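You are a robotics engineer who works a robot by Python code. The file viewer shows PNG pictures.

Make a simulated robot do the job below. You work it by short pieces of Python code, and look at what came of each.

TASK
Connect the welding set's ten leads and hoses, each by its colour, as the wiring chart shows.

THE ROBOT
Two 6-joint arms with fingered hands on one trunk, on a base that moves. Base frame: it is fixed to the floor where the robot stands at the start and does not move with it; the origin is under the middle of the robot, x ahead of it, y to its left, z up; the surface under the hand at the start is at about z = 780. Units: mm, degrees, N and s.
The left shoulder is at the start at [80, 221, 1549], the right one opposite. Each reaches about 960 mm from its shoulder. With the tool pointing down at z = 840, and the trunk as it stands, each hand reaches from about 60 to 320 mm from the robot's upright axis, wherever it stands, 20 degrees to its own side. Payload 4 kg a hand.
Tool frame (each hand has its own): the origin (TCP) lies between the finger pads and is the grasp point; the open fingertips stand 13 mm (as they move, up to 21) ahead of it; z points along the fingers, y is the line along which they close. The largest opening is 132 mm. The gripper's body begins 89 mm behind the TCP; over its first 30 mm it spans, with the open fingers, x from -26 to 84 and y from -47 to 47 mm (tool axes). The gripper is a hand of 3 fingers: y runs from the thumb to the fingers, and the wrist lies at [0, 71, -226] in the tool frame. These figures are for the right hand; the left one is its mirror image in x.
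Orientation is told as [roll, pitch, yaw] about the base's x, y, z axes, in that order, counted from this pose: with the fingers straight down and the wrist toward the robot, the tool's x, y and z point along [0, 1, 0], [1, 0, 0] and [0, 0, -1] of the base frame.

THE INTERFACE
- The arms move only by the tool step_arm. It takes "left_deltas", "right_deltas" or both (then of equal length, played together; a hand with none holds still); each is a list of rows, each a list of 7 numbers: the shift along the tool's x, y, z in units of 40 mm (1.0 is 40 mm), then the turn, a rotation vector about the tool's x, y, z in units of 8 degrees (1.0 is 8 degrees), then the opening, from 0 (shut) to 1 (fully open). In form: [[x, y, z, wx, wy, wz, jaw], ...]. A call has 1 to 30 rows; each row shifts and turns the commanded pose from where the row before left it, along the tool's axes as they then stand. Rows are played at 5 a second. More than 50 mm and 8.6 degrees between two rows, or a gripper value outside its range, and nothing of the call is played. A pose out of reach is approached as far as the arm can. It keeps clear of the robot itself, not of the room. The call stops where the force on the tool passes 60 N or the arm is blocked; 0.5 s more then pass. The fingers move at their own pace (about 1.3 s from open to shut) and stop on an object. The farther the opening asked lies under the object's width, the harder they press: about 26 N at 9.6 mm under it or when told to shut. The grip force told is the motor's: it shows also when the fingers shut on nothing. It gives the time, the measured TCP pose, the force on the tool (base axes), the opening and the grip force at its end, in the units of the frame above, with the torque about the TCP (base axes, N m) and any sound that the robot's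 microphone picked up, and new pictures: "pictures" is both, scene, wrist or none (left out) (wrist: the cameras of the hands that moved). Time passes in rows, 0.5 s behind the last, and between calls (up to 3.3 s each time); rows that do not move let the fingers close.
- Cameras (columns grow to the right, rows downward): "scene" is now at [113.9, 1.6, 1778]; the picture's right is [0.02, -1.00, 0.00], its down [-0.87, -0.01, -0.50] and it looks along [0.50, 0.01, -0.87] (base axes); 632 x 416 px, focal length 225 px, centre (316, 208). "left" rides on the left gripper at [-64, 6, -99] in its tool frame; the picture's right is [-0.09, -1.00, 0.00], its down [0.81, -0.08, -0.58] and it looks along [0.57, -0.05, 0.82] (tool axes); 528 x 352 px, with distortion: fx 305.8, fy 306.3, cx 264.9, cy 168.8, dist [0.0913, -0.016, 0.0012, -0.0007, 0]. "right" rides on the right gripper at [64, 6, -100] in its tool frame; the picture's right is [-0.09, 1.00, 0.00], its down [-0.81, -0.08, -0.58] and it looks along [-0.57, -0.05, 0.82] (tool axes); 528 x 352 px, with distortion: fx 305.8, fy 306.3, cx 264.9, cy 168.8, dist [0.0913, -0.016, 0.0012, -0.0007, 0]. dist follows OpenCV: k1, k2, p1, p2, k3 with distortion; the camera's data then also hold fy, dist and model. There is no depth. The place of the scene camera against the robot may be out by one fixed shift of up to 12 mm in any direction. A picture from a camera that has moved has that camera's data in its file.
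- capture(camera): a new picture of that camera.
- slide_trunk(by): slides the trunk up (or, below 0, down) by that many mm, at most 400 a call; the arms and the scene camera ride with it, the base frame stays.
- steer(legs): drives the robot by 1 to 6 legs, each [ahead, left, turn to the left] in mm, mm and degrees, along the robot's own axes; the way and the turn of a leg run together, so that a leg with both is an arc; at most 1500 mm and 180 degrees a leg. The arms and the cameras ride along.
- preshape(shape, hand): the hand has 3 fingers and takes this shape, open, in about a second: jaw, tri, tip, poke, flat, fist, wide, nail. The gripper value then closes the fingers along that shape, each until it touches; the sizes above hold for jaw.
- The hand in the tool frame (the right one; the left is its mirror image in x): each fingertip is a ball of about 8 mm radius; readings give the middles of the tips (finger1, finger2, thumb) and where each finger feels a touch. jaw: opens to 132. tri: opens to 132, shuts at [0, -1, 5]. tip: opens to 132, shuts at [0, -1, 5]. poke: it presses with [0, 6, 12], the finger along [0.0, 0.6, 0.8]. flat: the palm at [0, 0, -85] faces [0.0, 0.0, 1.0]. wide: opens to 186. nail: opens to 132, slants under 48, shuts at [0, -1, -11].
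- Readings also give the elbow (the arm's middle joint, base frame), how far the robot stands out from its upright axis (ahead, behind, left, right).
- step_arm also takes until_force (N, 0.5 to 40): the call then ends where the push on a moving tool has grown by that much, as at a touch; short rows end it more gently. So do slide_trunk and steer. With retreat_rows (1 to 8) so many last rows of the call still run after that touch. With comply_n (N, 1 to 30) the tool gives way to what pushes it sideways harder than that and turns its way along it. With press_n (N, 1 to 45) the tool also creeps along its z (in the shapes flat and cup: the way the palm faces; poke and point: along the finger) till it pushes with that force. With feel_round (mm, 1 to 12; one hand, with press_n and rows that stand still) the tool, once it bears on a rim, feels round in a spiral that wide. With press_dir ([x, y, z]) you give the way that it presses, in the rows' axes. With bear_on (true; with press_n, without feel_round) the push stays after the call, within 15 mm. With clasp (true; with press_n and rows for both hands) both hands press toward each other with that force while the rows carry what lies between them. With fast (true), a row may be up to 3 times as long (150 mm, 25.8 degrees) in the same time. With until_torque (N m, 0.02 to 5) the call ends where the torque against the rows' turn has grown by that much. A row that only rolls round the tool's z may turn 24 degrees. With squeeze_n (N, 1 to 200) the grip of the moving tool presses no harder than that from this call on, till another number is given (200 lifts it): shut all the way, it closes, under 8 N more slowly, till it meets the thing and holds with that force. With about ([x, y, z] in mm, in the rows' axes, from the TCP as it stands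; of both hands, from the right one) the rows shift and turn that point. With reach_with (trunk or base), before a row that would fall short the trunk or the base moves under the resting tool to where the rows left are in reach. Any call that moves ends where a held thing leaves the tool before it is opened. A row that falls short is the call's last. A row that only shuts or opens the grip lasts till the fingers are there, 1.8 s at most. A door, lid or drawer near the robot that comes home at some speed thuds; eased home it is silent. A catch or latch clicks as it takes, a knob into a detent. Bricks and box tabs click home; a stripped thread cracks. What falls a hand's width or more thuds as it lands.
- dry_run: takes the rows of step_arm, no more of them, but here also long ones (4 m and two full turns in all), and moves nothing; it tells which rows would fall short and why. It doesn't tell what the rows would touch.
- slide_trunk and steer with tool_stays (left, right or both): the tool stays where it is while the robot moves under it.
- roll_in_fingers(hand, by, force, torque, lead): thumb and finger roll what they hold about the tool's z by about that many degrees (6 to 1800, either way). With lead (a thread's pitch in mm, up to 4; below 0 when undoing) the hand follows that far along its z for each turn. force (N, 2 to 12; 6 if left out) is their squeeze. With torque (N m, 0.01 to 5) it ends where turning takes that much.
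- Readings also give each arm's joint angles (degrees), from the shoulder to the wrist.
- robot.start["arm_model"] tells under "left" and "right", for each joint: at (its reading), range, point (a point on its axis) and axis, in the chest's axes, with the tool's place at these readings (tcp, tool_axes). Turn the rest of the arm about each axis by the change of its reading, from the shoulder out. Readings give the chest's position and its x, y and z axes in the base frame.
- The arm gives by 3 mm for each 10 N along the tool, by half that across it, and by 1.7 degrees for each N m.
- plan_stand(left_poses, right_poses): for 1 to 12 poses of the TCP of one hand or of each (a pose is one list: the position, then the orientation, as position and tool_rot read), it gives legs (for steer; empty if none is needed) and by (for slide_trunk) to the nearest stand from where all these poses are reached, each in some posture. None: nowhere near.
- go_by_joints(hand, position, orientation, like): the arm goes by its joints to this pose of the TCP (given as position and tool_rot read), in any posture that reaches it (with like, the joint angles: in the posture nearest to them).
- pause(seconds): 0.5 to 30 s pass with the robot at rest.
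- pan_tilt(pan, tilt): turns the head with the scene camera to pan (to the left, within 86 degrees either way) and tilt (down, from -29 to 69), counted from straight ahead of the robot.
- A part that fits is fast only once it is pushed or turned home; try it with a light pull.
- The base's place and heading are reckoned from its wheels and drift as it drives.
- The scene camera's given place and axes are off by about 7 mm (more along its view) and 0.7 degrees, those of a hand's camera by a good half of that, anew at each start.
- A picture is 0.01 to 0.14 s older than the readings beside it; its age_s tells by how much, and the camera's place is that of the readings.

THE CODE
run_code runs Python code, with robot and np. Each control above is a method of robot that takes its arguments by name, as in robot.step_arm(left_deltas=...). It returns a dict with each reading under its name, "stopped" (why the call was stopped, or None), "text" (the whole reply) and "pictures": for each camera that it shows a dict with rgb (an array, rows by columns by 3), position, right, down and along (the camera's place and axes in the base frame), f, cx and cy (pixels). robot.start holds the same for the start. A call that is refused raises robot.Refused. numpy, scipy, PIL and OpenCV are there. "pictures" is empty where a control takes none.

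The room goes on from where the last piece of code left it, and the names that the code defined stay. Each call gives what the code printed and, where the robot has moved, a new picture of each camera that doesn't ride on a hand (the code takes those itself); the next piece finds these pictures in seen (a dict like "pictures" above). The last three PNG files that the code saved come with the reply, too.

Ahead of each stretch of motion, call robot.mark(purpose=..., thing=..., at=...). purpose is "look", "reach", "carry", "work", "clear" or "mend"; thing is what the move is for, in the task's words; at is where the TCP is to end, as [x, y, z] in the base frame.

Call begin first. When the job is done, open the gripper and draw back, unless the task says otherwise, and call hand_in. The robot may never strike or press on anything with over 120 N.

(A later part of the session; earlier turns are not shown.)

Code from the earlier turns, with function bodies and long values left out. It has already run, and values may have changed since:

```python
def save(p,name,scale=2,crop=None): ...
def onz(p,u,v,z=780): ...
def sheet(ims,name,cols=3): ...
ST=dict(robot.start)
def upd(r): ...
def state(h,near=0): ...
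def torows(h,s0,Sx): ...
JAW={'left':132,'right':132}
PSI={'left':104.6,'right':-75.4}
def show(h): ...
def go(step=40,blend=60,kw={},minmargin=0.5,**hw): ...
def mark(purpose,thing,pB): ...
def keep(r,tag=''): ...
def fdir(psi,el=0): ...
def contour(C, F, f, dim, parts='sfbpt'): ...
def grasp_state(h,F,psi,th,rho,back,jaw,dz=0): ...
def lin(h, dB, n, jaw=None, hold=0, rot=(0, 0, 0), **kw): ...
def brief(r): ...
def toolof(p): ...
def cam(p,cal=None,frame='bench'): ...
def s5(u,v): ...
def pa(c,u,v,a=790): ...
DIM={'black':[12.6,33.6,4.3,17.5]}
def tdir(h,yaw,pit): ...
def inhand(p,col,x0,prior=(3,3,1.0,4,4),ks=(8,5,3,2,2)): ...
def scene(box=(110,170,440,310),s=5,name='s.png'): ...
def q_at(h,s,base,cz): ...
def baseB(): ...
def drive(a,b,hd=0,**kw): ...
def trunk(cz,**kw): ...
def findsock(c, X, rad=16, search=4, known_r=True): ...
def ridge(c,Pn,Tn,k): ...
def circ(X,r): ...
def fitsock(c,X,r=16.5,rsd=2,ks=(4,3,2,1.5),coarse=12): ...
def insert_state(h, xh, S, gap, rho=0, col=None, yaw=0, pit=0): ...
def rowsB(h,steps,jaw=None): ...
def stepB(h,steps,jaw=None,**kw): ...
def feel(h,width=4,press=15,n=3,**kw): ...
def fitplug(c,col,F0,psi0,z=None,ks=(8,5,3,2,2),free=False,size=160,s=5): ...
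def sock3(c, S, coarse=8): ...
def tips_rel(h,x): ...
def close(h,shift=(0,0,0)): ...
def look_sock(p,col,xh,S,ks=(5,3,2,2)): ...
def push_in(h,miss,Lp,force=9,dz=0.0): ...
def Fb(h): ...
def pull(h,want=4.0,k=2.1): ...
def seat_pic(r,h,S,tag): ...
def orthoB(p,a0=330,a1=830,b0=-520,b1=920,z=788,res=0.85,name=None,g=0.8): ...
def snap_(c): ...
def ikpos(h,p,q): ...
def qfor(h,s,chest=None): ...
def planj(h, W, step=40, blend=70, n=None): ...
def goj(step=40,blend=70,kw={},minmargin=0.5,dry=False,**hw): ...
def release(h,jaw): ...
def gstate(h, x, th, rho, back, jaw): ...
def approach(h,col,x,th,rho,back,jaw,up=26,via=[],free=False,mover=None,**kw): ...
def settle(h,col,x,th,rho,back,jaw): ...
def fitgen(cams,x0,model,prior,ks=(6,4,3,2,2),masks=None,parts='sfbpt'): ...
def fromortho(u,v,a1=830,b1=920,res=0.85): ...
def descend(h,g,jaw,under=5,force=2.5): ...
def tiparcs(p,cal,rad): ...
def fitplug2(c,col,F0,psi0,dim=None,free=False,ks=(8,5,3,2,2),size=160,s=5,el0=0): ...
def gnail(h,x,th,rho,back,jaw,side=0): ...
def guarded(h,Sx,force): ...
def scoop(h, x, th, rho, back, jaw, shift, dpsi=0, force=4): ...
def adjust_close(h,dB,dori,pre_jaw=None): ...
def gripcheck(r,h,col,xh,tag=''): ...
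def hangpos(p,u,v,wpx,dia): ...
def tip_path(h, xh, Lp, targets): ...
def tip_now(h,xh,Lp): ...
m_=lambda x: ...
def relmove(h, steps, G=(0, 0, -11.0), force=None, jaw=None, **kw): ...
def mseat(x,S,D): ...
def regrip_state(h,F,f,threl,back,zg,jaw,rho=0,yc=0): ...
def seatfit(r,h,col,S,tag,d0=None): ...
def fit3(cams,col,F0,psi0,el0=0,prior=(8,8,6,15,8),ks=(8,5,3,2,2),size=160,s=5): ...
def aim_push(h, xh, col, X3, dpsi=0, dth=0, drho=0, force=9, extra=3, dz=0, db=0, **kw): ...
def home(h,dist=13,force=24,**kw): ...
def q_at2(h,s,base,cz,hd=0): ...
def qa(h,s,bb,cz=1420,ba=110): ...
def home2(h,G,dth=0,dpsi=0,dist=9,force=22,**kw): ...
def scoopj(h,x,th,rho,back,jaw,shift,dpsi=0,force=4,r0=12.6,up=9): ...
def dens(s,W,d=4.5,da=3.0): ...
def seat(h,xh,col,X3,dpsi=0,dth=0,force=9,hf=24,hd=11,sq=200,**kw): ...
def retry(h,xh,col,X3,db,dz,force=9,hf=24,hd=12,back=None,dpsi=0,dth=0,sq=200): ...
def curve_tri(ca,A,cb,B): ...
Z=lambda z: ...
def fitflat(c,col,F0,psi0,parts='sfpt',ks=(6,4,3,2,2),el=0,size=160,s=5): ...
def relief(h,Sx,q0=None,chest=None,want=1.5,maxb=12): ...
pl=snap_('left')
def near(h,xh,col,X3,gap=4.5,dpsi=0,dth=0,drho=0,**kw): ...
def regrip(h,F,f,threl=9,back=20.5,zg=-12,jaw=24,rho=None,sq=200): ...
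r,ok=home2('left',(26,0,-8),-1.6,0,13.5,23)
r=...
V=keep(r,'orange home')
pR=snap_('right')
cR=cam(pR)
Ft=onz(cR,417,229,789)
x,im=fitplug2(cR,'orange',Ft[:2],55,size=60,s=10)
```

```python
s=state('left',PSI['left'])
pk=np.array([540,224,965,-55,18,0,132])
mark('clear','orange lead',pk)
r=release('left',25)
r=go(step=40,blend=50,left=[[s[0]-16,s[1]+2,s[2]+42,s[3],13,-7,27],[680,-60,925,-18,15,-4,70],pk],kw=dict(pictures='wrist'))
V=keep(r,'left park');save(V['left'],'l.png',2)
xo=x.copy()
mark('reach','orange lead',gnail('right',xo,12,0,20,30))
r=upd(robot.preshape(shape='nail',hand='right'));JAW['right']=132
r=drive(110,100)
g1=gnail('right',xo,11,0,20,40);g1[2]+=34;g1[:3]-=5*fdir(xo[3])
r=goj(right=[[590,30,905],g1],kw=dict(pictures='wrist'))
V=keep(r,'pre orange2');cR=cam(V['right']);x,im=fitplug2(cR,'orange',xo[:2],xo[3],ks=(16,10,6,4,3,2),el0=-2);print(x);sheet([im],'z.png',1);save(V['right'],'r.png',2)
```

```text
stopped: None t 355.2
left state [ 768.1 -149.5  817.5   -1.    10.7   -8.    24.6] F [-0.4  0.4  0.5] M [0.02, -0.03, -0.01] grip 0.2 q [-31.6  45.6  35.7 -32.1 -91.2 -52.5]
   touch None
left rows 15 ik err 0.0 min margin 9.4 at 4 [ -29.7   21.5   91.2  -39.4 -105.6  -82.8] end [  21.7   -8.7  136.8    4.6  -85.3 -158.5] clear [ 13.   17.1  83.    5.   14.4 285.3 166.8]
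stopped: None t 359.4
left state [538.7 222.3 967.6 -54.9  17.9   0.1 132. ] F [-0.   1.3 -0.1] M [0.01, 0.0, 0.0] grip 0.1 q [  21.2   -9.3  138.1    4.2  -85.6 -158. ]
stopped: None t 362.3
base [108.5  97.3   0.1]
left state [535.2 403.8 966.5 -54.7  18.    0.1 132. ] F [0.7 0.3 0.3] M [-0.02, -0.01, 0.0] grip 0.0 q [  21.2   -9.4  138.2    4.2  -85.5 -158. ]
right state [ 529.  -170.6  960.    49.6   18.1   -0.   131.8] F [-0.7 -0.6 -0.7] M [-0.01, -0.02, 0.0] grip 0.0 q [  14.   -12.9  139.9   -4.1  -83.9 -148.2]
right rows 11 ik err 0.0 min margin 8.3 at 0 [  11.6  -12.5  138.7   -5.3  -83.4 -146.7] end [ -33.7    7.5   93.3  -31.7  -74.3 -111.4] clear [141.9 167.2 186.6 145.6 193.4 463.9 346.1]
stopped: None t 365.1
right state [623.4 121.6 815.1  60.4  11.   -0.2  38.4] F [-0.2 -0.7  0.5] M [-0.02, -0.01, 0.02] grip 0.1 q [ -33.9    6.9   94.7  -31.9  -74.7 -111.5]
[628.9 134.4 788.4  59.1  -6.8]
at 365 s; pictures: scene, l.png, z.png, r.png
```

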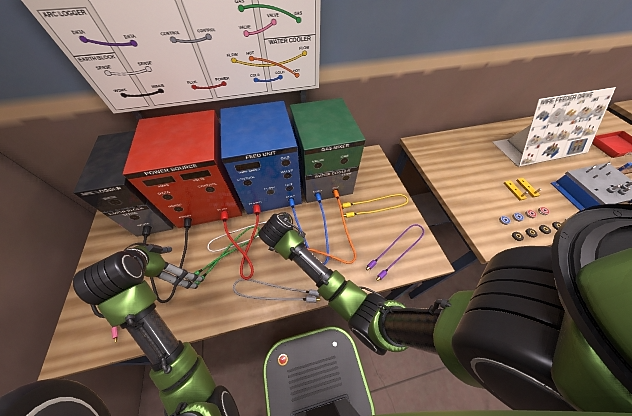

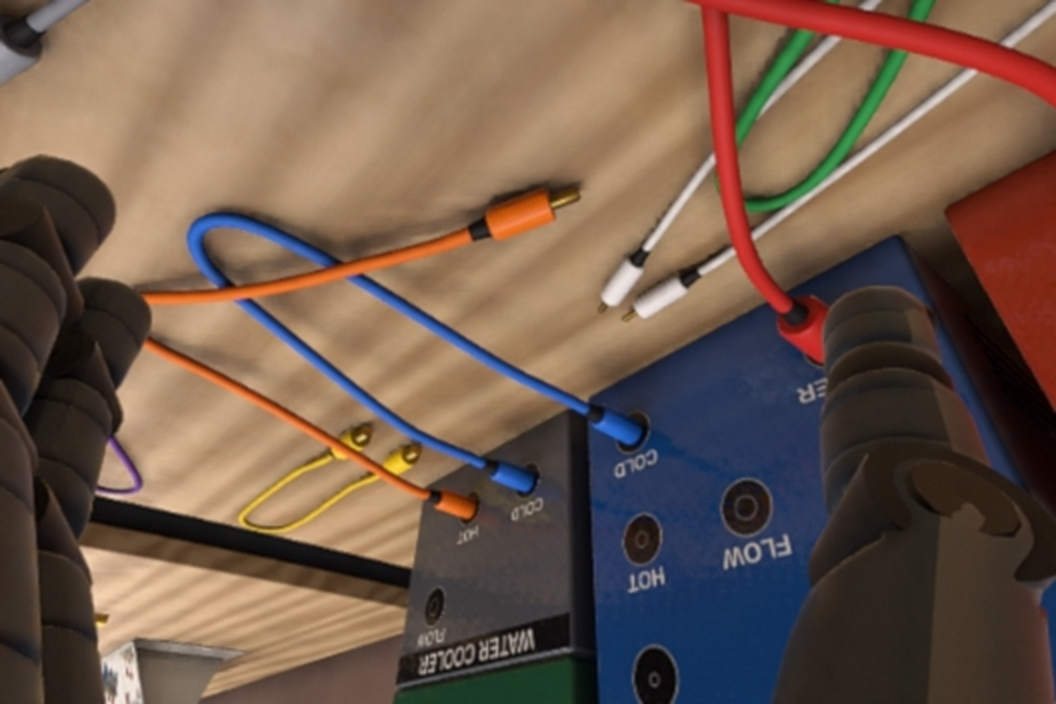

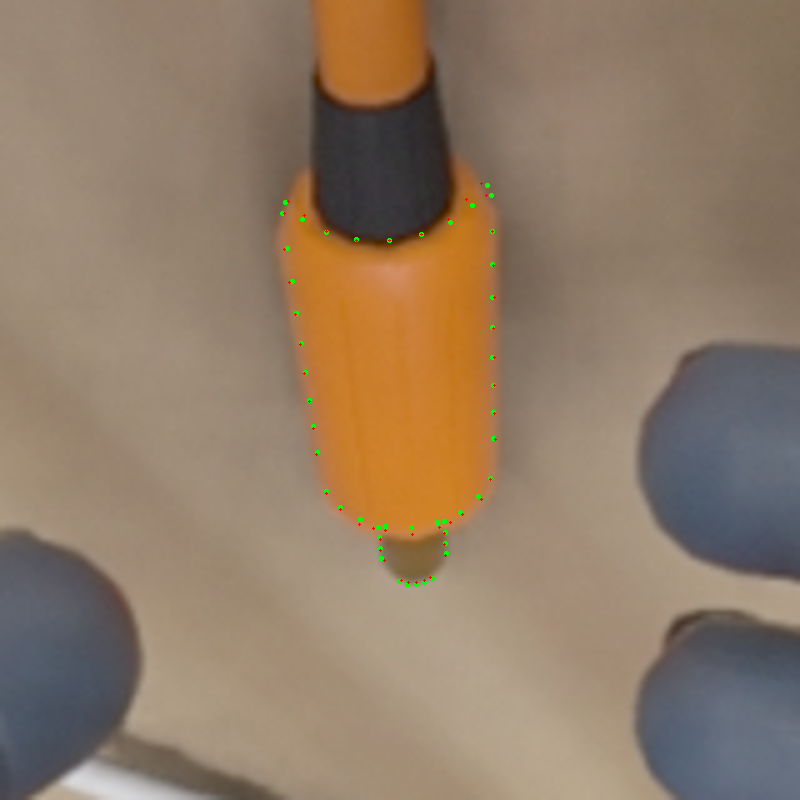

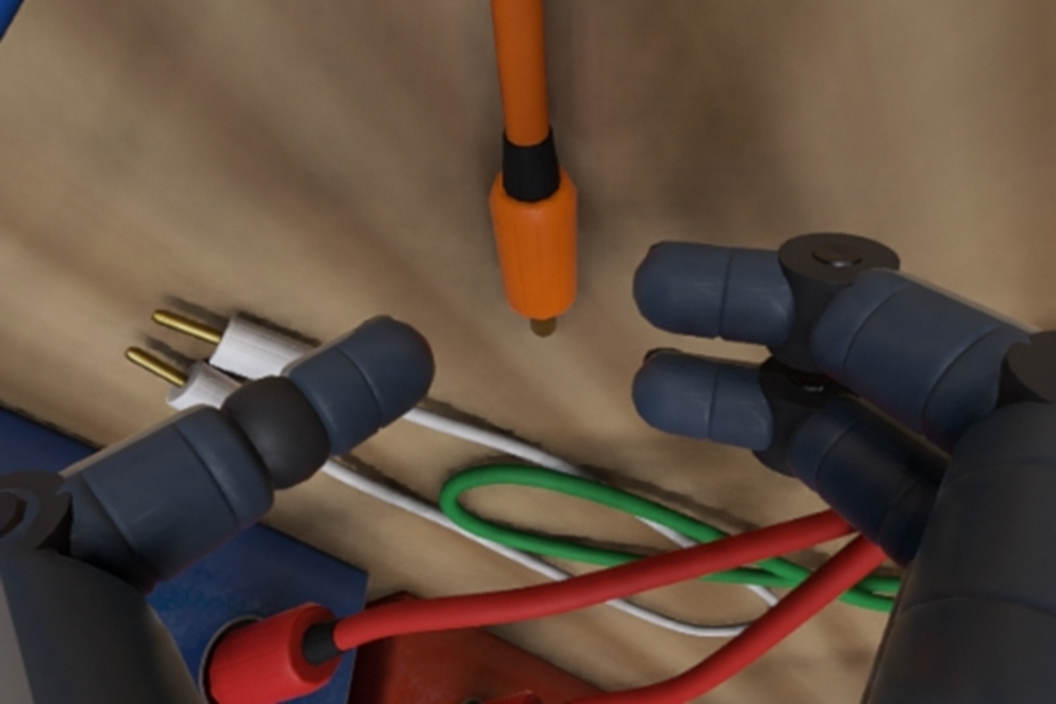

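```python
RBOOT={}
_contour=contour
def contour(C,F,f,dim,parts='sfbpt'):
    Pn,Tn,tag=_contour(C,F,f,dim[:4],parts)
    rb=dim[4] if len(dim)>4 else RBOOT.get(round(float(dim[0]),2))
    if rb and 'b' in parts:
        ctr=F-dim[1]*f;i=tag=='b';Pn=Pn.copy()
        if (C-ctr)@f<0: Pn[i]=ctr+(Pn[i]-ctr)*rb/dim[0]
    return Pn,Tn,tag
DIM['orange']=[8.61,34.6,3.45,16.7];RBOOT[8.61]=5.55
x,im=fitplug2(cR,'orange',[630,136],59,ks=(4,3,2,2),el0=-3);print(x)
el=min(0,x[4]);xg=x.copy();xg[2]=788.4-19.5*np.sin(np.radians(el))
g=gnail('right',xg,max(7,11+el),0,20,28);print(g)
r=descend('right',g,28)
c=cam(keep(r,'at orange2')['right']);x2,im2=fitplug2(c,'orange',x[:2],x[3],ks=(6,4,3,2),el0=x[4]);print(x2);tips_rel('right',x2)
sheet([im,im2],'z.png',2)
```

```text
[629.2 134.8 788.4  59.2  -9.9]
[619.8 119.  778.9  59.2   7.    0.   28. ]
right rows 13 ik err 0.0 min margin 39.3 at 3 [ -34.5    8.9   89.   -34.   -75.7 -110.1] end [ -34.6    9.    85.1  -34.7  -72.8 -107.9] clear [142.7 166.3 188.3 147.3 190.  458.2 341.6]
stopped: stopped in row 12 (right hand): the force on the tool changed by as much as was asked; the commanded pose now lies on the row's line, as far along as the tool got t 367.9
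   stopped in row 12 (right hand): the force on the tool changed by as much as was asked; the commanded pose now lies on the row's line, as far along as the tool got
right state [620.3 117.  780.1  59.4   7.1   0.1  27.9] F [-0.2  0.9  0.8] M [0.02, -0.04, -0.02] grip 0.0 q [ -34.8    8.1   87.7  -34.4  -74.  -108.8]
   touch [None, None, [5.1, -21.2, -1.0]]
[631.9 136.5 788.4  59.4  -9. ]
   along -36.0 side 22.1 up 0.6
   along -12.5 side 22.5 up 3.3
   along -24.7 side -23.4 up 4.2
at 368 s; pictures: scene, z.png
```

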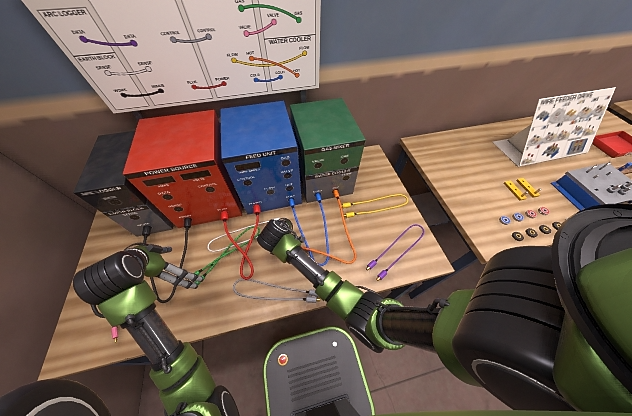

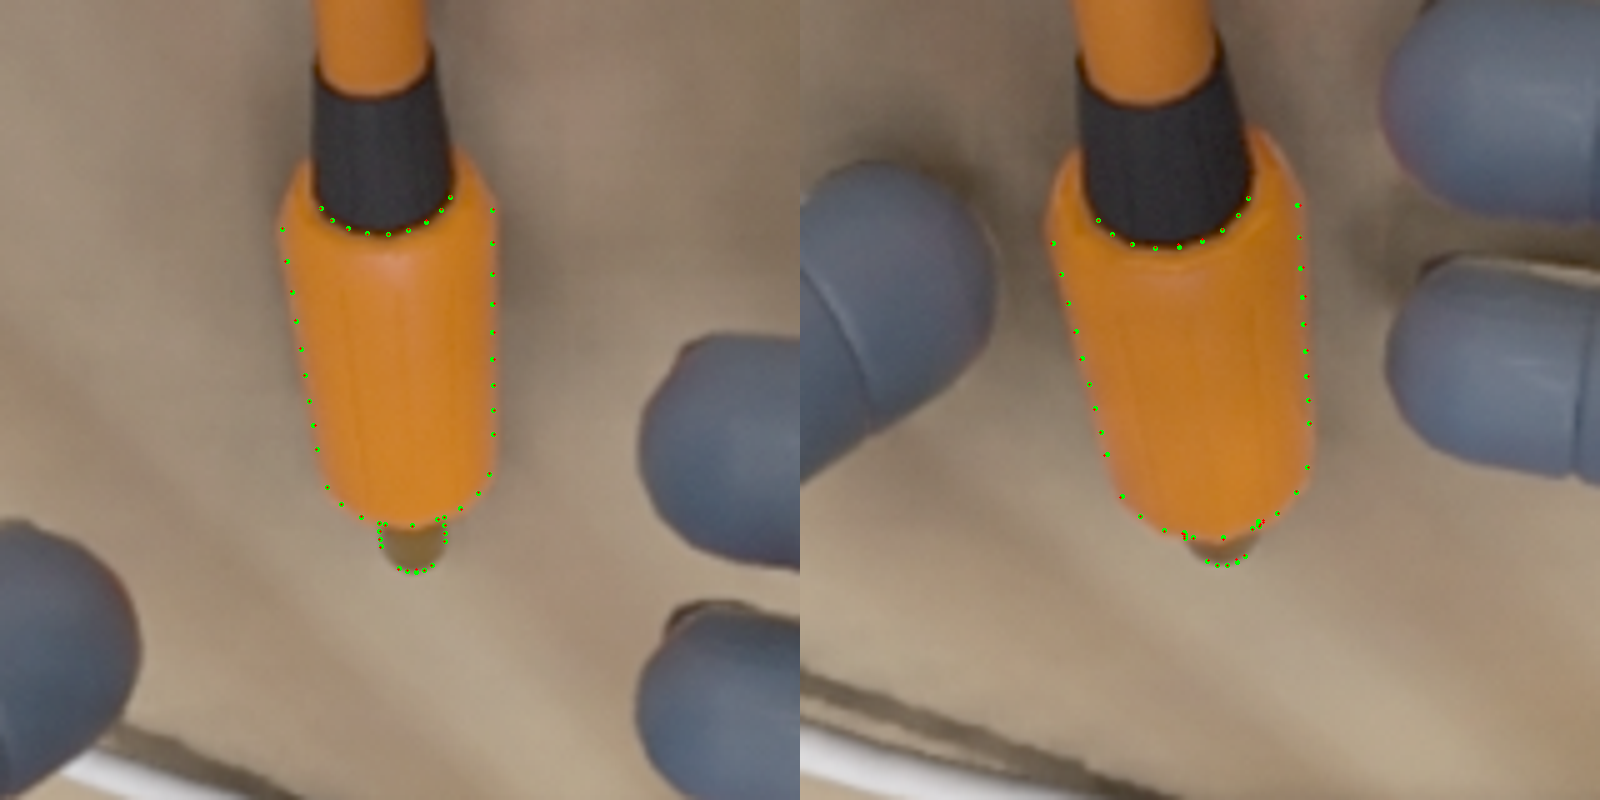

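```python
fv=fdir(59.4)
r=relmove('right',[list(3.9*fv+[0,0,0.5])+[0,-2.5,0,26],[0,0,0,0,0,0,0],[0,0,0,0,0,0,0],[0,0,0,0,0,0,0]],G=(0,0,-11),squeeze_n=12)
xh,im=gripcheck(r,'right','orange',[-20.3,0,-8,0,13],'orange2 closed');sheet([im],'z.png',1)
S=np.array([785,46.5,905.])
for rho in (0,5): 
    gi=insert_state('right',xh,S,16.7+14,rho,pit=-2);print(gi,qa('right',gi,97,1372,108.5))
```

```text
stopped: None t 369.4
right state [622.  121.8 779.8  59.4   4.7   0.2  13.7] F [ 0.3  0.5 -0.2] M [0.01, -0.02, -0.01] grip 11.8 q [ -35.5   10.    85.5  -35.3  -75.9 -109.3]
   touch [[10.3, 9.4, -14.1], [-11.2, 9.8, -10.2], [0.6, -8.0, -12.9]] tips [[11.5, 15.4, -11.1], [-12.1, 14.9, -10.5], [-0.1, -14.5, -12.7]] front 689.5
   inhand [-17.4   1.   -9.4  -0.9  16.3] axis beyond tips [-6.3, -0.5, -1.5] tips [[11.5, 15.4, -11.1], [-12.1, 14.9, -10.5], [-0.1, -14.5, -12.7]] touch [[10.3, 9.4, -14.1], [-11.2, 9.8, -10.2], [0.6, -8.0, -12.9]]
[739.7  45.2 891.6   0.9  14.3   0.    0. ] ([-26, 28, 77, -44, -107, -72], 8)
[739.7  46.4 891.5   0.7  14.3   5.    0. ] ([-24, 27, 79, -39, -106, -72], 9)
at 369 s; pictures: scene, z.png
```

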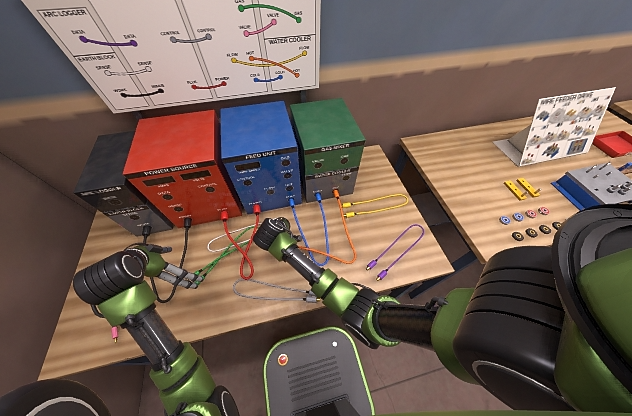

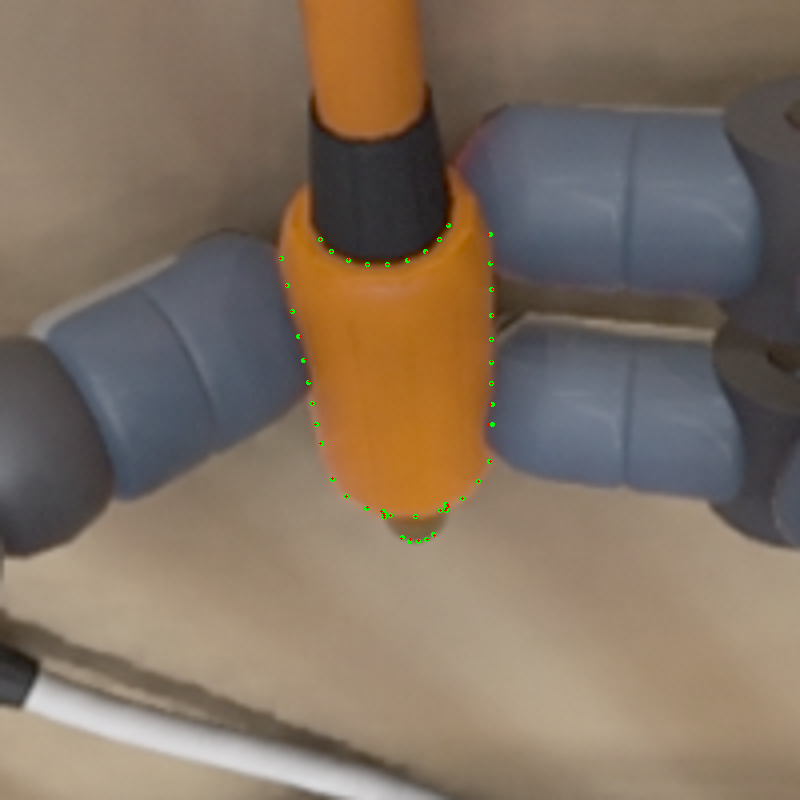

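```python
gi=insert_state('right',xh,S,16.7+13,4,pit=-2.5)
s=state('right',PSI['right'])
mark('carry','orange lead',insert_state('right',xh,S,0,4))
W=[[s[0]+4,s[1]-2,s[2]+45,s[3]-5,12,0,0],[685,70,885,22,17,3,0],gi]
r=go(step=26,blend=40,right=W,kw=dict(pictures='wrist'))
V=keep(r,'orange2 pre');xh,X3,tip,f=look_sock(V['right'],'orange',xh+[0,0,0,0,-3],S,ks=(8,5,3,2,2));save(V['right'],'r.png',2);print(r['right_touch'],ST['right_fingertips'])
```

```text
right rows 16 ik err 0.0 min margin 9.7 at 15 [ -23.5   27.9   77.3  -39.4 -105.3  -72.6] end [ -23.5   27.9   77.3  -39.4 -105.3  -72.6] clear [ 42.9  49.  111.6  29.4  49.  345.8 214.9]
stopped: None t 373.2
right state [740.   46.2 891.    0.8  13.6   3.9  13.8] F [ 0.  -0.8 -0.6] M [0.03, -0.07, 0.02] grip 11.7 q [ -23.8   27.2   79.   -39.9 -106.3  -73.1]
inhand [-18.2   0.4 -11.2   0.2  11.3] | socket [785.   45.6 906.9] by size [789.   45.6 904.8] good 0.81 | tip [772.4  45.5 907.1] dir [0.8 2.3] | miss [12.6  0.1 -0.2] [16.6  0.1 -2.2]
[[11.0, 7.9, -13.7], [-12.1, 9.0, -10.5], [0.4, -9.3, -13.0]] [[12.8, 14.4, -11.1], [-12.8, 15.3, -11.6], [0.3, -15.2, -12.4]]
at 373 s; pictures: scene, z.png, r.png
```

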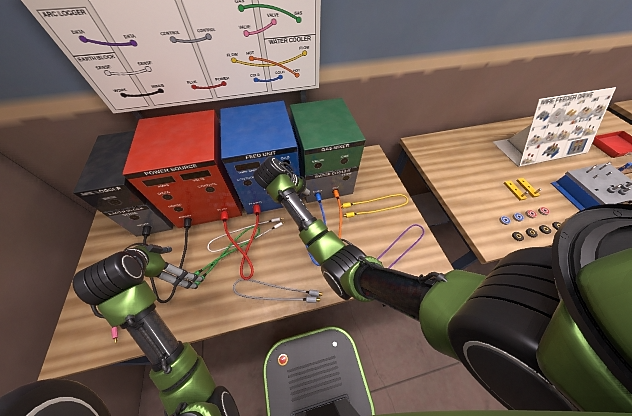

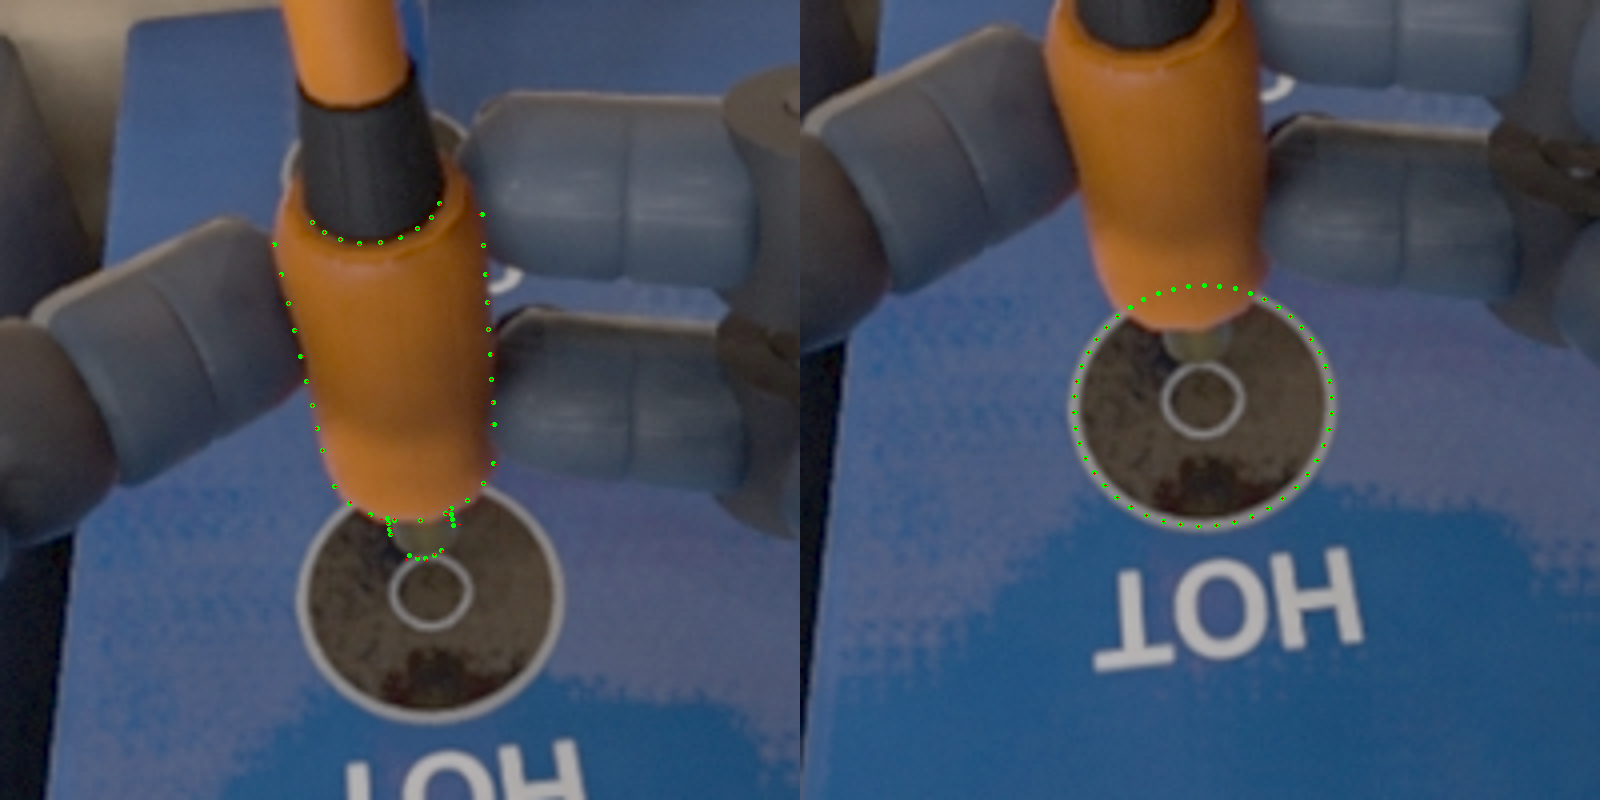

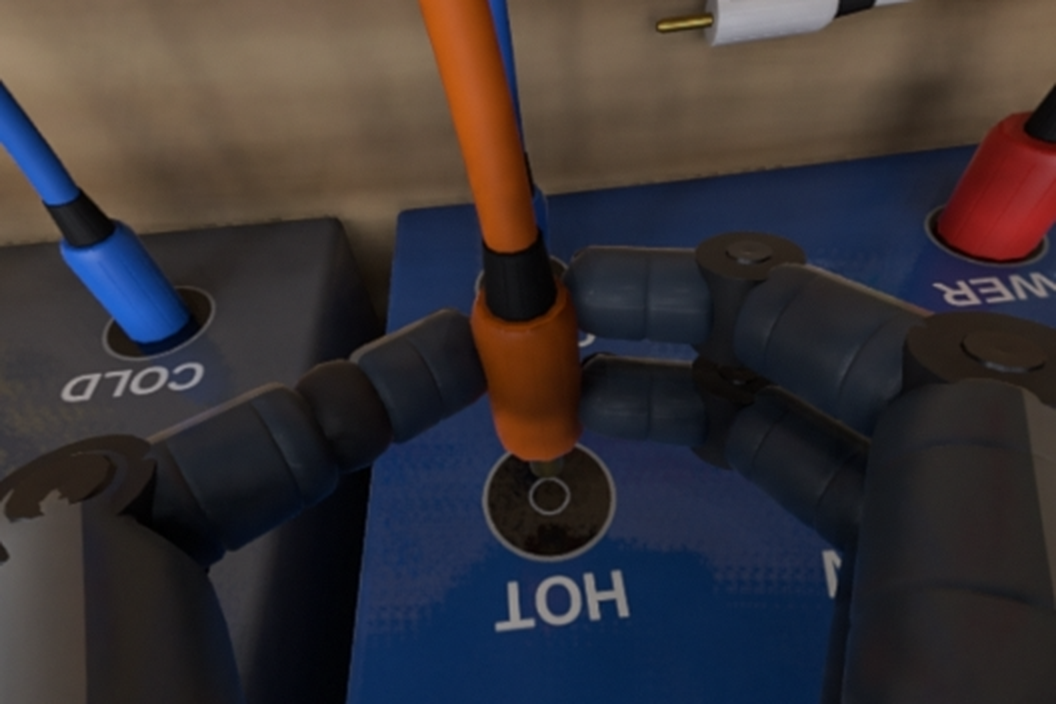

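```python
mark('work','orange lead',insert_state('right',xh,X3,0,4))
xh,X3,tip,f=near('right',xh,'orange',X3,4.5,dpsi=-0.5,dth=-2.2)
```

```text
stopped: None t 374.2
right state [753.8  45.5 890.4   0.   11.7   3.7  13.7] F [ 0.1 -0.1  0.5] M [0.02, -0.06, 0.04] grip 12.3 q [ -23.    30.3   74.   -39.2 -106.3  -73.2]
   touch [[10.5, 7.9, -14.4], [-11.9, 8.9, -11.2], [-0.9, -9.1, -13.1]] tips [[12.8, 14.4, -11.1], [-12.8, 15.3, -11.6], [0.3, -15.2, -12.4]] front 773.5
inhand [-18.3   0.4 -11.7   0.3  10.6] | socket [789.   45.2 905.6] by size [789.2  45.2 905.5] good 0.79 | tip [785.2  44.3 905.9] dir [0.3 1.1] | miss [ 3.8  0.9 -0.3] [ 4.   0.9 -0.5]
at 374 s; pictures: scene, z.png
```

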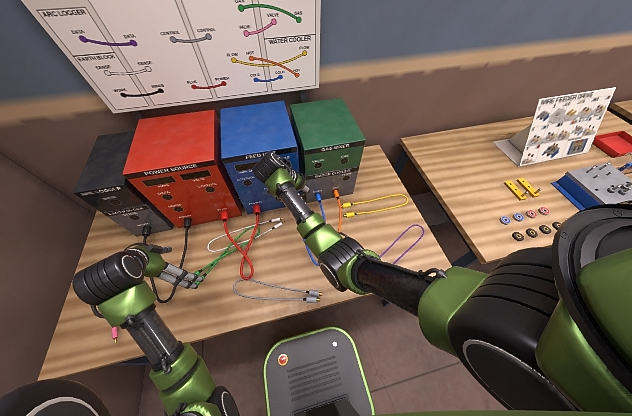

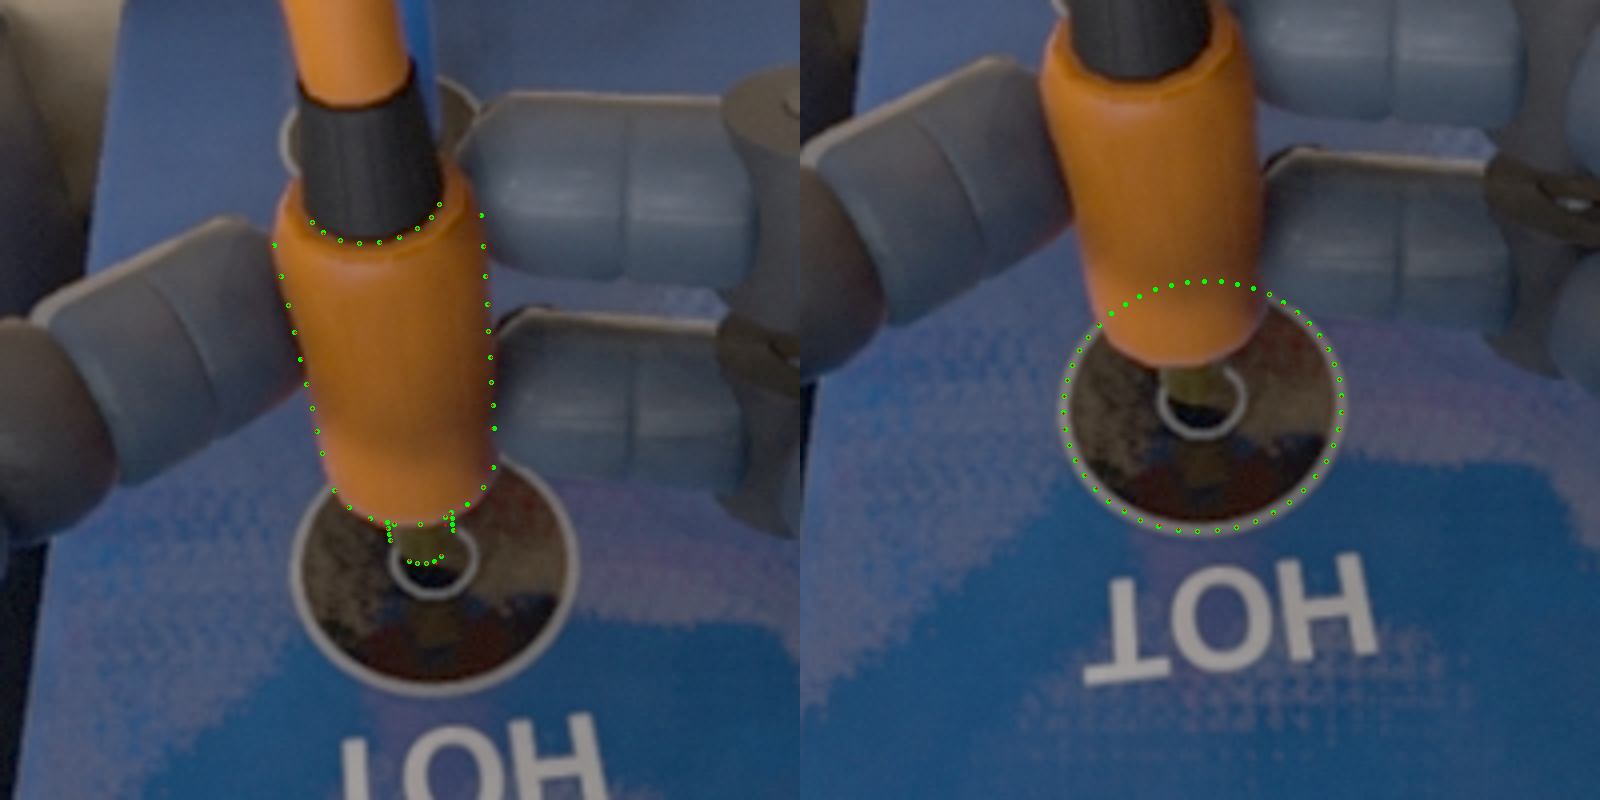

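```python
r,ok=seat('right',xh,'orange',X3,dth=-0.6,hd=12,dz=0.3)
```

```text
stopped: stopped in row 15 (right hand): the force on the tool changed by as much as was asked; the commanded pose now lies on the row's line, as far along as the tool got t 377.8
   stopped in row 15 (right hand): the force on the tool changed by as much as was asked; the commanded pose now lies on the row's line, as far along as the tool got
right state [768.8  45.8 890.2   0.1  10.5   3.8  13.7] F [-1.5  0.2 -0.3] M [-0.03, -0.08, 0.01] grip 12.0 q [ -22.3   33.5   68.7  -38.5 -104.8  -73. ]
   touch [[11.6, 8.1, -14.3], [-11.7, 8.5, -10.7], [0.4, -7.8, -12.5]] tips [[12.8, 14.4, -11.1], [-12.3, 14.5, -10.9], [0.9, -14.8, -12.4]] front 789.6
   depth 12.2 False
stopped: None t 379.8
   heard: snap
right state [774.   46.7 888.    0.4  10.6   3.8  13.3] F [-17.7  -1.1  -0.8] M [0.01, -0.29, 0.09] grip 26.2 q [ -22.    34.9   65.9  -38.3 -103.6  -72.7]
   touch [[10.8, 8.8, -13.4], [-13.7, 10.2, -12.1], [-0.3, -7.6, -14.2]] tips [[11.3, 12.8, -11.7], [-12.0, 14.2, -12.2], [0.2, -14.0, -13.3]] front 795.4
   snapped True
stopped: None t 381.2
right state [775.1  45.9 890.3   0.1  10.8   3.8  12.7] F [ 4.5 -0.7 -3.4] M [0.03, 0.06, 0.03] grip 26.6 q [ -22.2   34.1   67.9  -38.5 -104.5  -72.9]
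   touch [[10.9, 9.4, -13.4], [-11.9, 9.4, -11.1], [0.1, -8.0, -14.8]]
   pull 4.5 N; moved 1.1
at 381 s; pictures: scene, r.png
```

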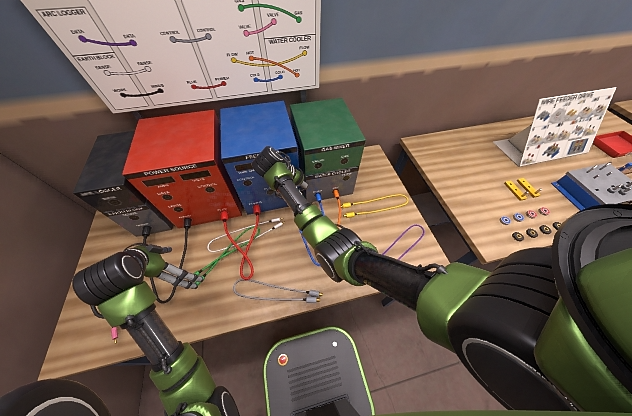

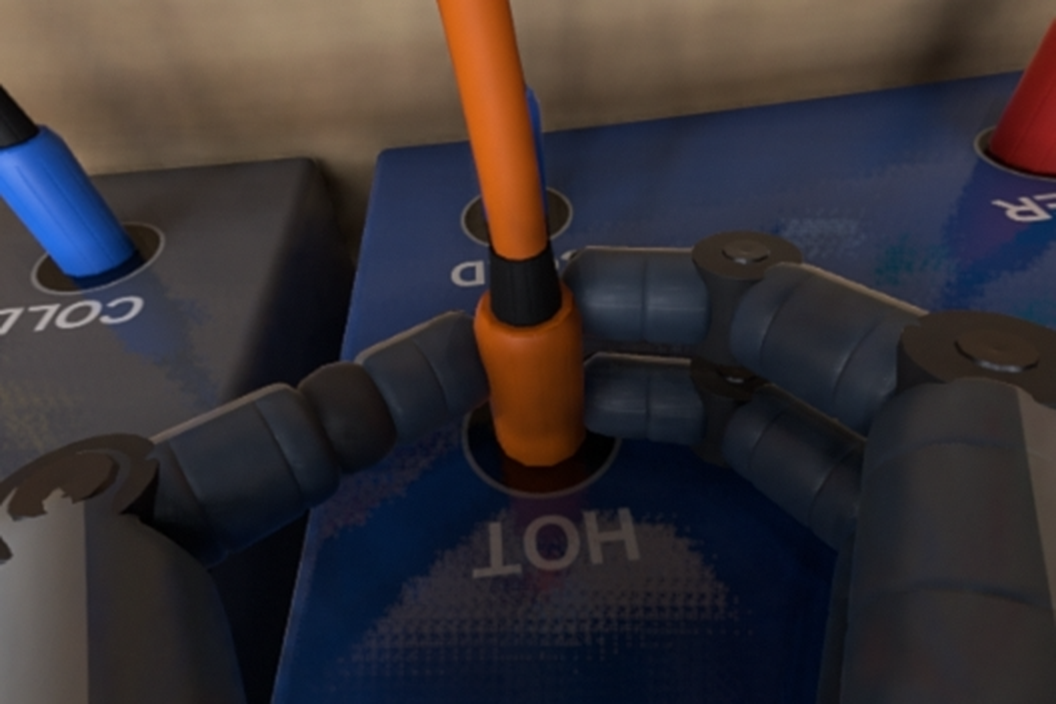

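```python
orthoB(seen['scene'],name='o.png')
for h,bbs in (('right',(450,520,600)),('left',(350,450,600))):
  for bb in bbs:
    for cz in (1372,1480):
      for hd in (0,):
        print(h,bb,cz,[ (lambda o:None if o is None else (o[0][4],o[0][5],o[1]))(q_at2(h,w,(110,bb),cz,hd)) for w in ([470,645,780,-165,10,0],[460,690,780,-165,10,0],[440,600,850,-130 if h=='right' else -200,15,0],[470,520,920,-90 if h=='right' else -270,20,0],[540,480,1000,-45 if h=='right' else -315,30,0])])
```

```text
right 450 1372 [(-79.0, 122.0, 36), (-74.0, 124.0, 41), (-112.0, 106.0, 3), (-149.0, 77.0, -34), (-157.0, -32.0, -42)]
right 450 1480 [(-63.0, 107.0, 33), (-56.0, 106.0, 20), (-98.0, 93.0, 17), (-134.0, 64.0, -19), (-146.0, -7.0, -31)]
right 520 1372 [(-85.0, 119.0, 30), (-81.0, 122.0, 34), (-119.0, 104.0, -4), (-155.0, 71.0, -40), (-155.0, -45.0, -40)]
right 520 1480 [(-70.0, 106.0, 45), (-65.0, 108.0, 41), (-105.0, 91.0, 10), (-139.0, 57.0, -24), (-145.0, -18.0, -30)]
right 600 1372 [(-92.0, 114.0, 23), (-88.0, 118.0, 27), (-126.0, 99.0, -11), (-160.0, 55.0, -45), (-150.0, -56.0, -35)]
right 600 1480 [(-78.0, 101.0, 37), (-73.0, 105.0, 42), (-112.0, 85.0, 3), (-143.0, 46.0, -28), (-141.0, -29.0, -26)]
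left 350 1372 [(-111.0, 92.0, 4), (-116.0, 86.0, -1), (-136.0, 84.0, -21), (-163.0, 23.0, -48), (-149.0, -57.0, -34)]
left 350 1480 [(-97.0, 80.0, 18), (-101.0, 74.0, 14), (-121.0, 71.0, -6), (-145.0, 26.0, -30), (-140.0, -30.0, -25)]
left 450 1372 [(-100.0, 105.0, 15), (-105.0, 98.0, 10), (-126.0, 101.0, -11), (-159.0, 58.0, -44), (-155.0, -44.0, -40)]
left 450 1480 [(-86.0, 93.0, 29), (-92.0, 87.0, 23), (-112.0, 87.0, 3), (-143.0, 47.0, -28), (-145.0, -16.0, -30)]
left 600 1372 [(-82.0, 126.0, 33), (-86.0, 120.0, 29), (-109.0, 118.0, 6), (-148.0, 77.0, -33), (-157.0, -9.0, -42)]
left 600 1480 [(-68.0, 114.0, 47), (-73.0, 108.0, 42), (-96.0, 106.0, 19), (-133.0, 64.0, -18), (-143.0, 8.0, -28)]
at 381 s; pictures: o.png
```

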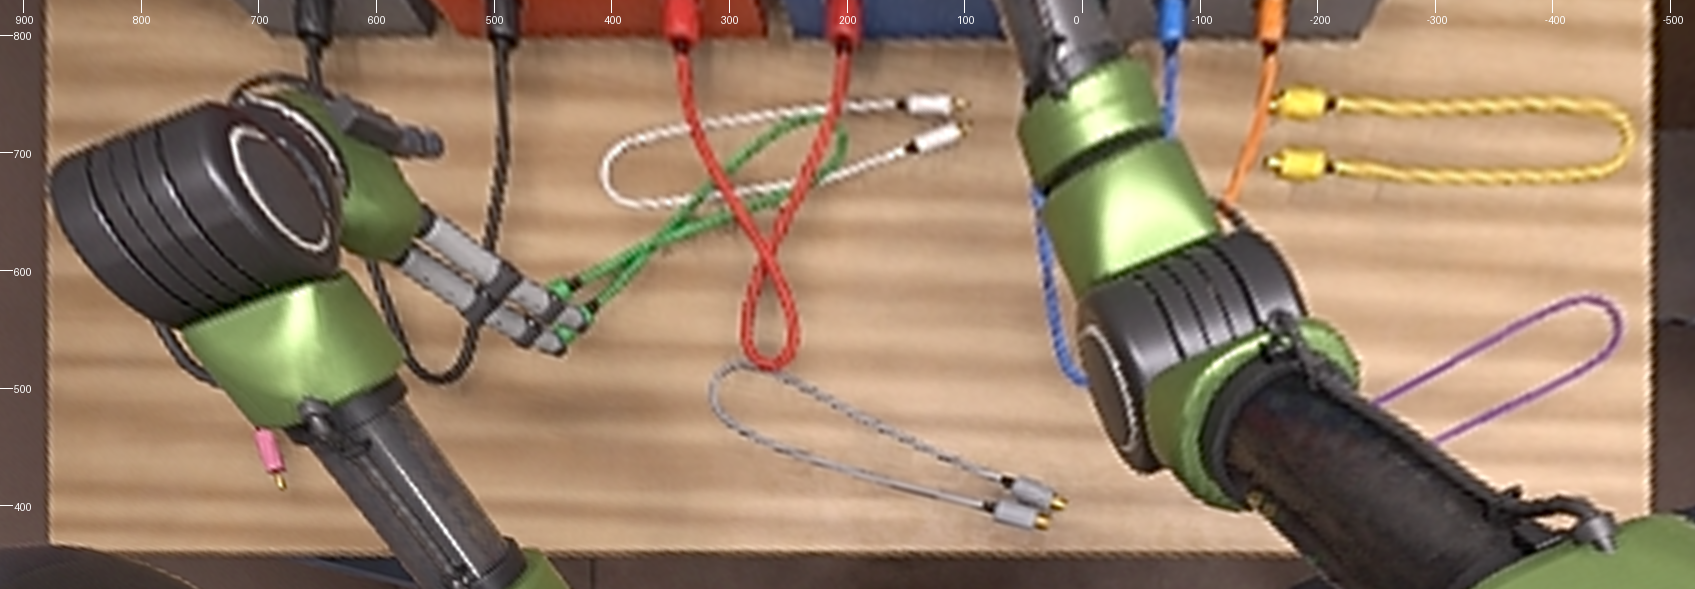

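```python
for w in ([-68,1005],[47,980],[122,905],[-190,905],[47,1050],[-169,1005]):
    print(w,[qa('right',insert_state('right',[-19,0,-9,0,9],[788,*w],10,0),90,cz) for cz in (1420,1470,1520)])
print('touch',qa('right',[670,60,1340,-10,82,0],90,1470),'white',qa('left',[691,130,780,-70,10,0],90,1470),'second',qa('right',[630,100,780,70,10,0],90,1470))
print('pick',qa('right',[452,690,780,195,10,0],430,1470),'leftpark',qa('left',[408,537,900,-10,10,0],97,1372))
s=state('right',PSI['right'])
JAW['right']=25
pl_=goj(dry=True,right=[[s[0]-18,s[1],s[2]+45,s[3],13,4,27],[620,150,970],[490,340,885,-165,10,0,44]],left=[[408,537,905,-10,10,0,132]]);JAW['right']=0
print(pl_['right'][0][::2].round(0))
```

```text
[-68, 1005] [([-14, 30, 82, -44, -109, -89], 6), ([-14, 29, 77, -42, -104, -84], 11), ([-14, 28, 70, -41, -98, -79], 17)]
[47, 980] [([-25, 36, 69, -42, -111, -75], 4), ([-25, 35, 62, -41, -105, -70], 10), ([-25, 36, 52, -40, -98, -64], 17)]
[122, 905] [([-31, 44, 42, -38, -100, -58], 15), ([-31, 52, 17, -38, -87, -47], 2), None]
[-190, 905] [([-1, 25, 74, -40, -91, -89], 24), ([-1, 25, 66, -40, -85, -84], 30), ([-1, 27, 54, -41, -78, -78], 37)]
[47, 1050] [([-25, 39, 76, -46, -118, -83], -3), ([-25, 37, 71, -43, -113, -77], 2), ([-25, 35, 65, -41, -107, -72], 8)]
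[-169, 1005] [([-4, 28, 86, -42, -104, -98], 11), ([-4, 26, 81, -41, -98, -93], 17), ([-4, 25, 74, -41, -93, -88], 22)]
touch ([-48, 19, 121, -92, -100, -56], 15) white ([-22, 14, 62, -28, -44, -120], 47) second ([-31, 9, 70, -33, -50, -110], 55)
pick ([-53, 32, 34, 46, -55, 108], 19) leftpark ([43, -20, 136, -17, -78, -142], 11)
right rows 40 ik err 0.0 min margin 5.9 at 2 [ -23.6   26.8   86.8  -37.9 -109.1  -69.8] end [-48.1  26.   79.4  37.7 -88.3 131.5] clear [  6.6  10.5  76.4  -2.    8.7 309.3 175.9]
left rows 40 ik err 0.0 min margin 7.4 at 16 [  29.3  -15.7  139.6   -5.   -83.  -150.6] end [  41.6  -20.3  136.9  -17.5  -79.3 -140.5] clear [242.2 269.8 289.8 235.6 304.6 554.1 443.9]
[[ 772.   46.  898.    0.   11.    4.   25.]
 [ 747.   54.  937.   -3.   19.    9.   27.]
 [ 729.   67.  943.   -7.   27.   18.   28.]
 [ 711.   81.  947.  -11.   31.   26.   29.]
 [ 693.   94.  951.  -15.   33.   34.   30.]
 [ 676.  108.  956.  -21.   33.   42.   31.]
 [ 658.  121.  960.  -29.   29.   50.   32.]
 [ 640.  135.  965.  -41.   22.   56.   33.]
 [ 624.  149.  967.  -58.    9.   60.   34.]
 [ 610.  165.  963.  -77.   -6.   60.   35.]
 [ 598.  182.  956.  -94.  -19.   56.   36.]
 [ 586.  200.  948. -106.  -27.   50.   37.]
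 [ 574.  217.  940. -116.  -31.   43.   38.]
 [ 562.  235.  932. -124.  -32.   35.   39.]
 [ 550.  252.  924. -130.  -30.   27.   39.]
 [ 538.  270.  916. -136.  -27.   19.   40.]
 [ 526.  287.  909. -142.  -21.   12.   41.]
 [ 514.  305.  901. -149.  -13.    5.   42.]
 [ 502.  322.  893. -157.   -3.    1.   43.]
 [ 491.  338.  886. -164.    8.   -0.   44.]]
at 381 s; pictures: none, as the robot has not moved
```

```python
def minrho(h,w,bb,cz,ba=110,want=4):
    for rho in range(0,60,3):
        ww=list(w);ww[5]=rho*(1 if h=='right' else -1);o=qa(h,ww,bb,cz,ba)
        if o and o[1]>=want: return rho,o[0]
for bb,cz in ((430,1470),(480,1500),(520,1540)):
    print(bb,cz,qa('right',[452,690,780,195,10,0],bb,cz))
    for w in ([430,665,825,220,8,0],[425,620,835,245,8,0],[435,570,840,270,10,0],[460,520,850,295,12,0],[500,480,870,320,16,0],[550,450,930,340,26,0],[600,430,1050,352,45,0],[640,420,1200,355,66,0]):
        print('  ',w[:5],minrho('right',w,bb,cz))
```

```text
430 1470 ([-53, 32, 34, 46, -55, 108], 19)
   [430, 665, 825, 220, 8] (0, [-54, 25, 54, 42, -79, 99])
   [425, 620, 835, 245, 8] (0, [-53, 23, 59, 38, -98, 81])
   [435, 570, 840, 270, 10] (9, [-55, 18, 70, 22, -111, 63])
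   [460, 520, 850, 295, 12] (27, [-57, 3, 90, 0, -109, 39])
   [500, 480, 870, 320, 16] (27, [-50, -2, 98, -13, -110, 6])
   [550, 450, 930, 340, 26] (24, [-45, -2, 106, -28, -111, -20])
   [600, 430, 1050, 352, 45] (21, [-45, 0, 118, -46, -110, -33])
   [640, 420, 1200, 355, 66] (0, [-50, 10, 119, -80, -107, -52])
480 1500 ([-50, 25, 40, 46, -57, 105], 25)
   [430, 665, 825, 220, 8] (0, [-50, 19, 58, 42, -80, 95])
   [425, 620, 835, 245, 8] (0, [-49, 17, 63, 37, -99, 77])
   [435, 570, 840, 270, 10] (9, [-51, 12, 73, 20, -110, 58])
   [460, 520, 850, 295, 12] (21, [-51, 0, 88, 0, -111, 33])
   [500, 480, 870, 320, 16] (21, [-45, -3, 95, -15, -110, 0])
   [550, 450, 930, 340, 26] (15, [-41, -3, 102, -33, -111, -25])
   [600, 430, 1050, 352, 45] (3, [-44, -1, 112, -59, -111, -42])
   [640, 420, 1200, 355, 66] (0, [-45, 2, 123, -76, -102, -49])
520 1540 ([-46, 25, 33, 50, -54, 96], 18)
   [430, 665, 825, 220, 8] (0, [-47, 16, 55, 42, -78, 88])
   [425, 620, 835, 245, 8] (0, [-46, 14, 60, 35, -96, 70])
   [435, 570, 840, 270, 10] (0, [-44, 13, 62, 22, -110, 49])
   [460, 520, 850, 295, 12] (15, [-46, 0, 82, 0, -109, 27])
   [500, 480, 870, 320, 16] (12, [-41, -1, 86, -18, -111, -5])
   [550, 450, 930, 340, 26] (6, [-39, -2, 94, -38, -110, -28])
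   [600, 430, 1050, 352, 45] (0, [-40, -5, 109, -59, -104, -40])
   [640, 420, 1200, 355, 66] (0, [-40, -5, 123, -73, -96, -44])
at 381 s; pictures: none, as the robot has not moved
```

```python
s=state('right',PSI['right'])
pk=np.array([590,55,900,-8,14,6,40])
mark('clear','orange lead',pk)
r=release('right',25)
r=go(step=34,blend=45,right=[[s[0]-16,s[1],s[2]+42,s[3],12,4,27],[680,52,940,-3,13,6,36],pk],left=[[440,495,905,-25,12,0,70]],kw=dict(pictures='none'))
mark('reach','pink lead',np.array([452,690,780.]))
r=trunk(1520)
r=drive(110,500)
orthoB(seen['scene'] if False else r['pictures']['scene'],name='o.png')
pl=snap_('left');save(pl,'l.png',2)
```

```text
stopped: None t 383.6
right state [774.8  45.6 890.3   0.   10.7   3.7  25.9] F [-1.  -1.3  0.6] M [0.03, 0.01, 0.0] grip 0.1 q [ -22.1   34.3   67.4  -38.4 -104.4  -72.9]
   touch [None, [-18.9, 21.9, -8.8], None]
relief right (5, 0) -8.5
right rows 9 ik err 0.0 min margin -8.6 at 8 [ -32.7    9.5  106.2  -41.  -123.6  -64.7] end [ -32.7    9.5  106.2  -41.  -123.6  -64.7] clear [  5.6   9.1  75.6  -2.1   7.  308.8 174.7]
Traceback (most recent call last):
  File "code155", line 5, in <module>
    r=go(step=34,blend=45,right=[[s[0]-16,s[1],s[2]+42,s[3],12,4,27],[680,52,940,-3,13,6,36],pk],left=[[440,495,905,-25,12,0,70]],kw=dict(pictures='none'))
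  File "code9", line 102, in go
    assert e<2 and mg>minmargin,'infeasible'
           ^^^^^^^^^^^^^^^^^^^^
AssertionError: infeasible
at 384 s; pictures: scene
```

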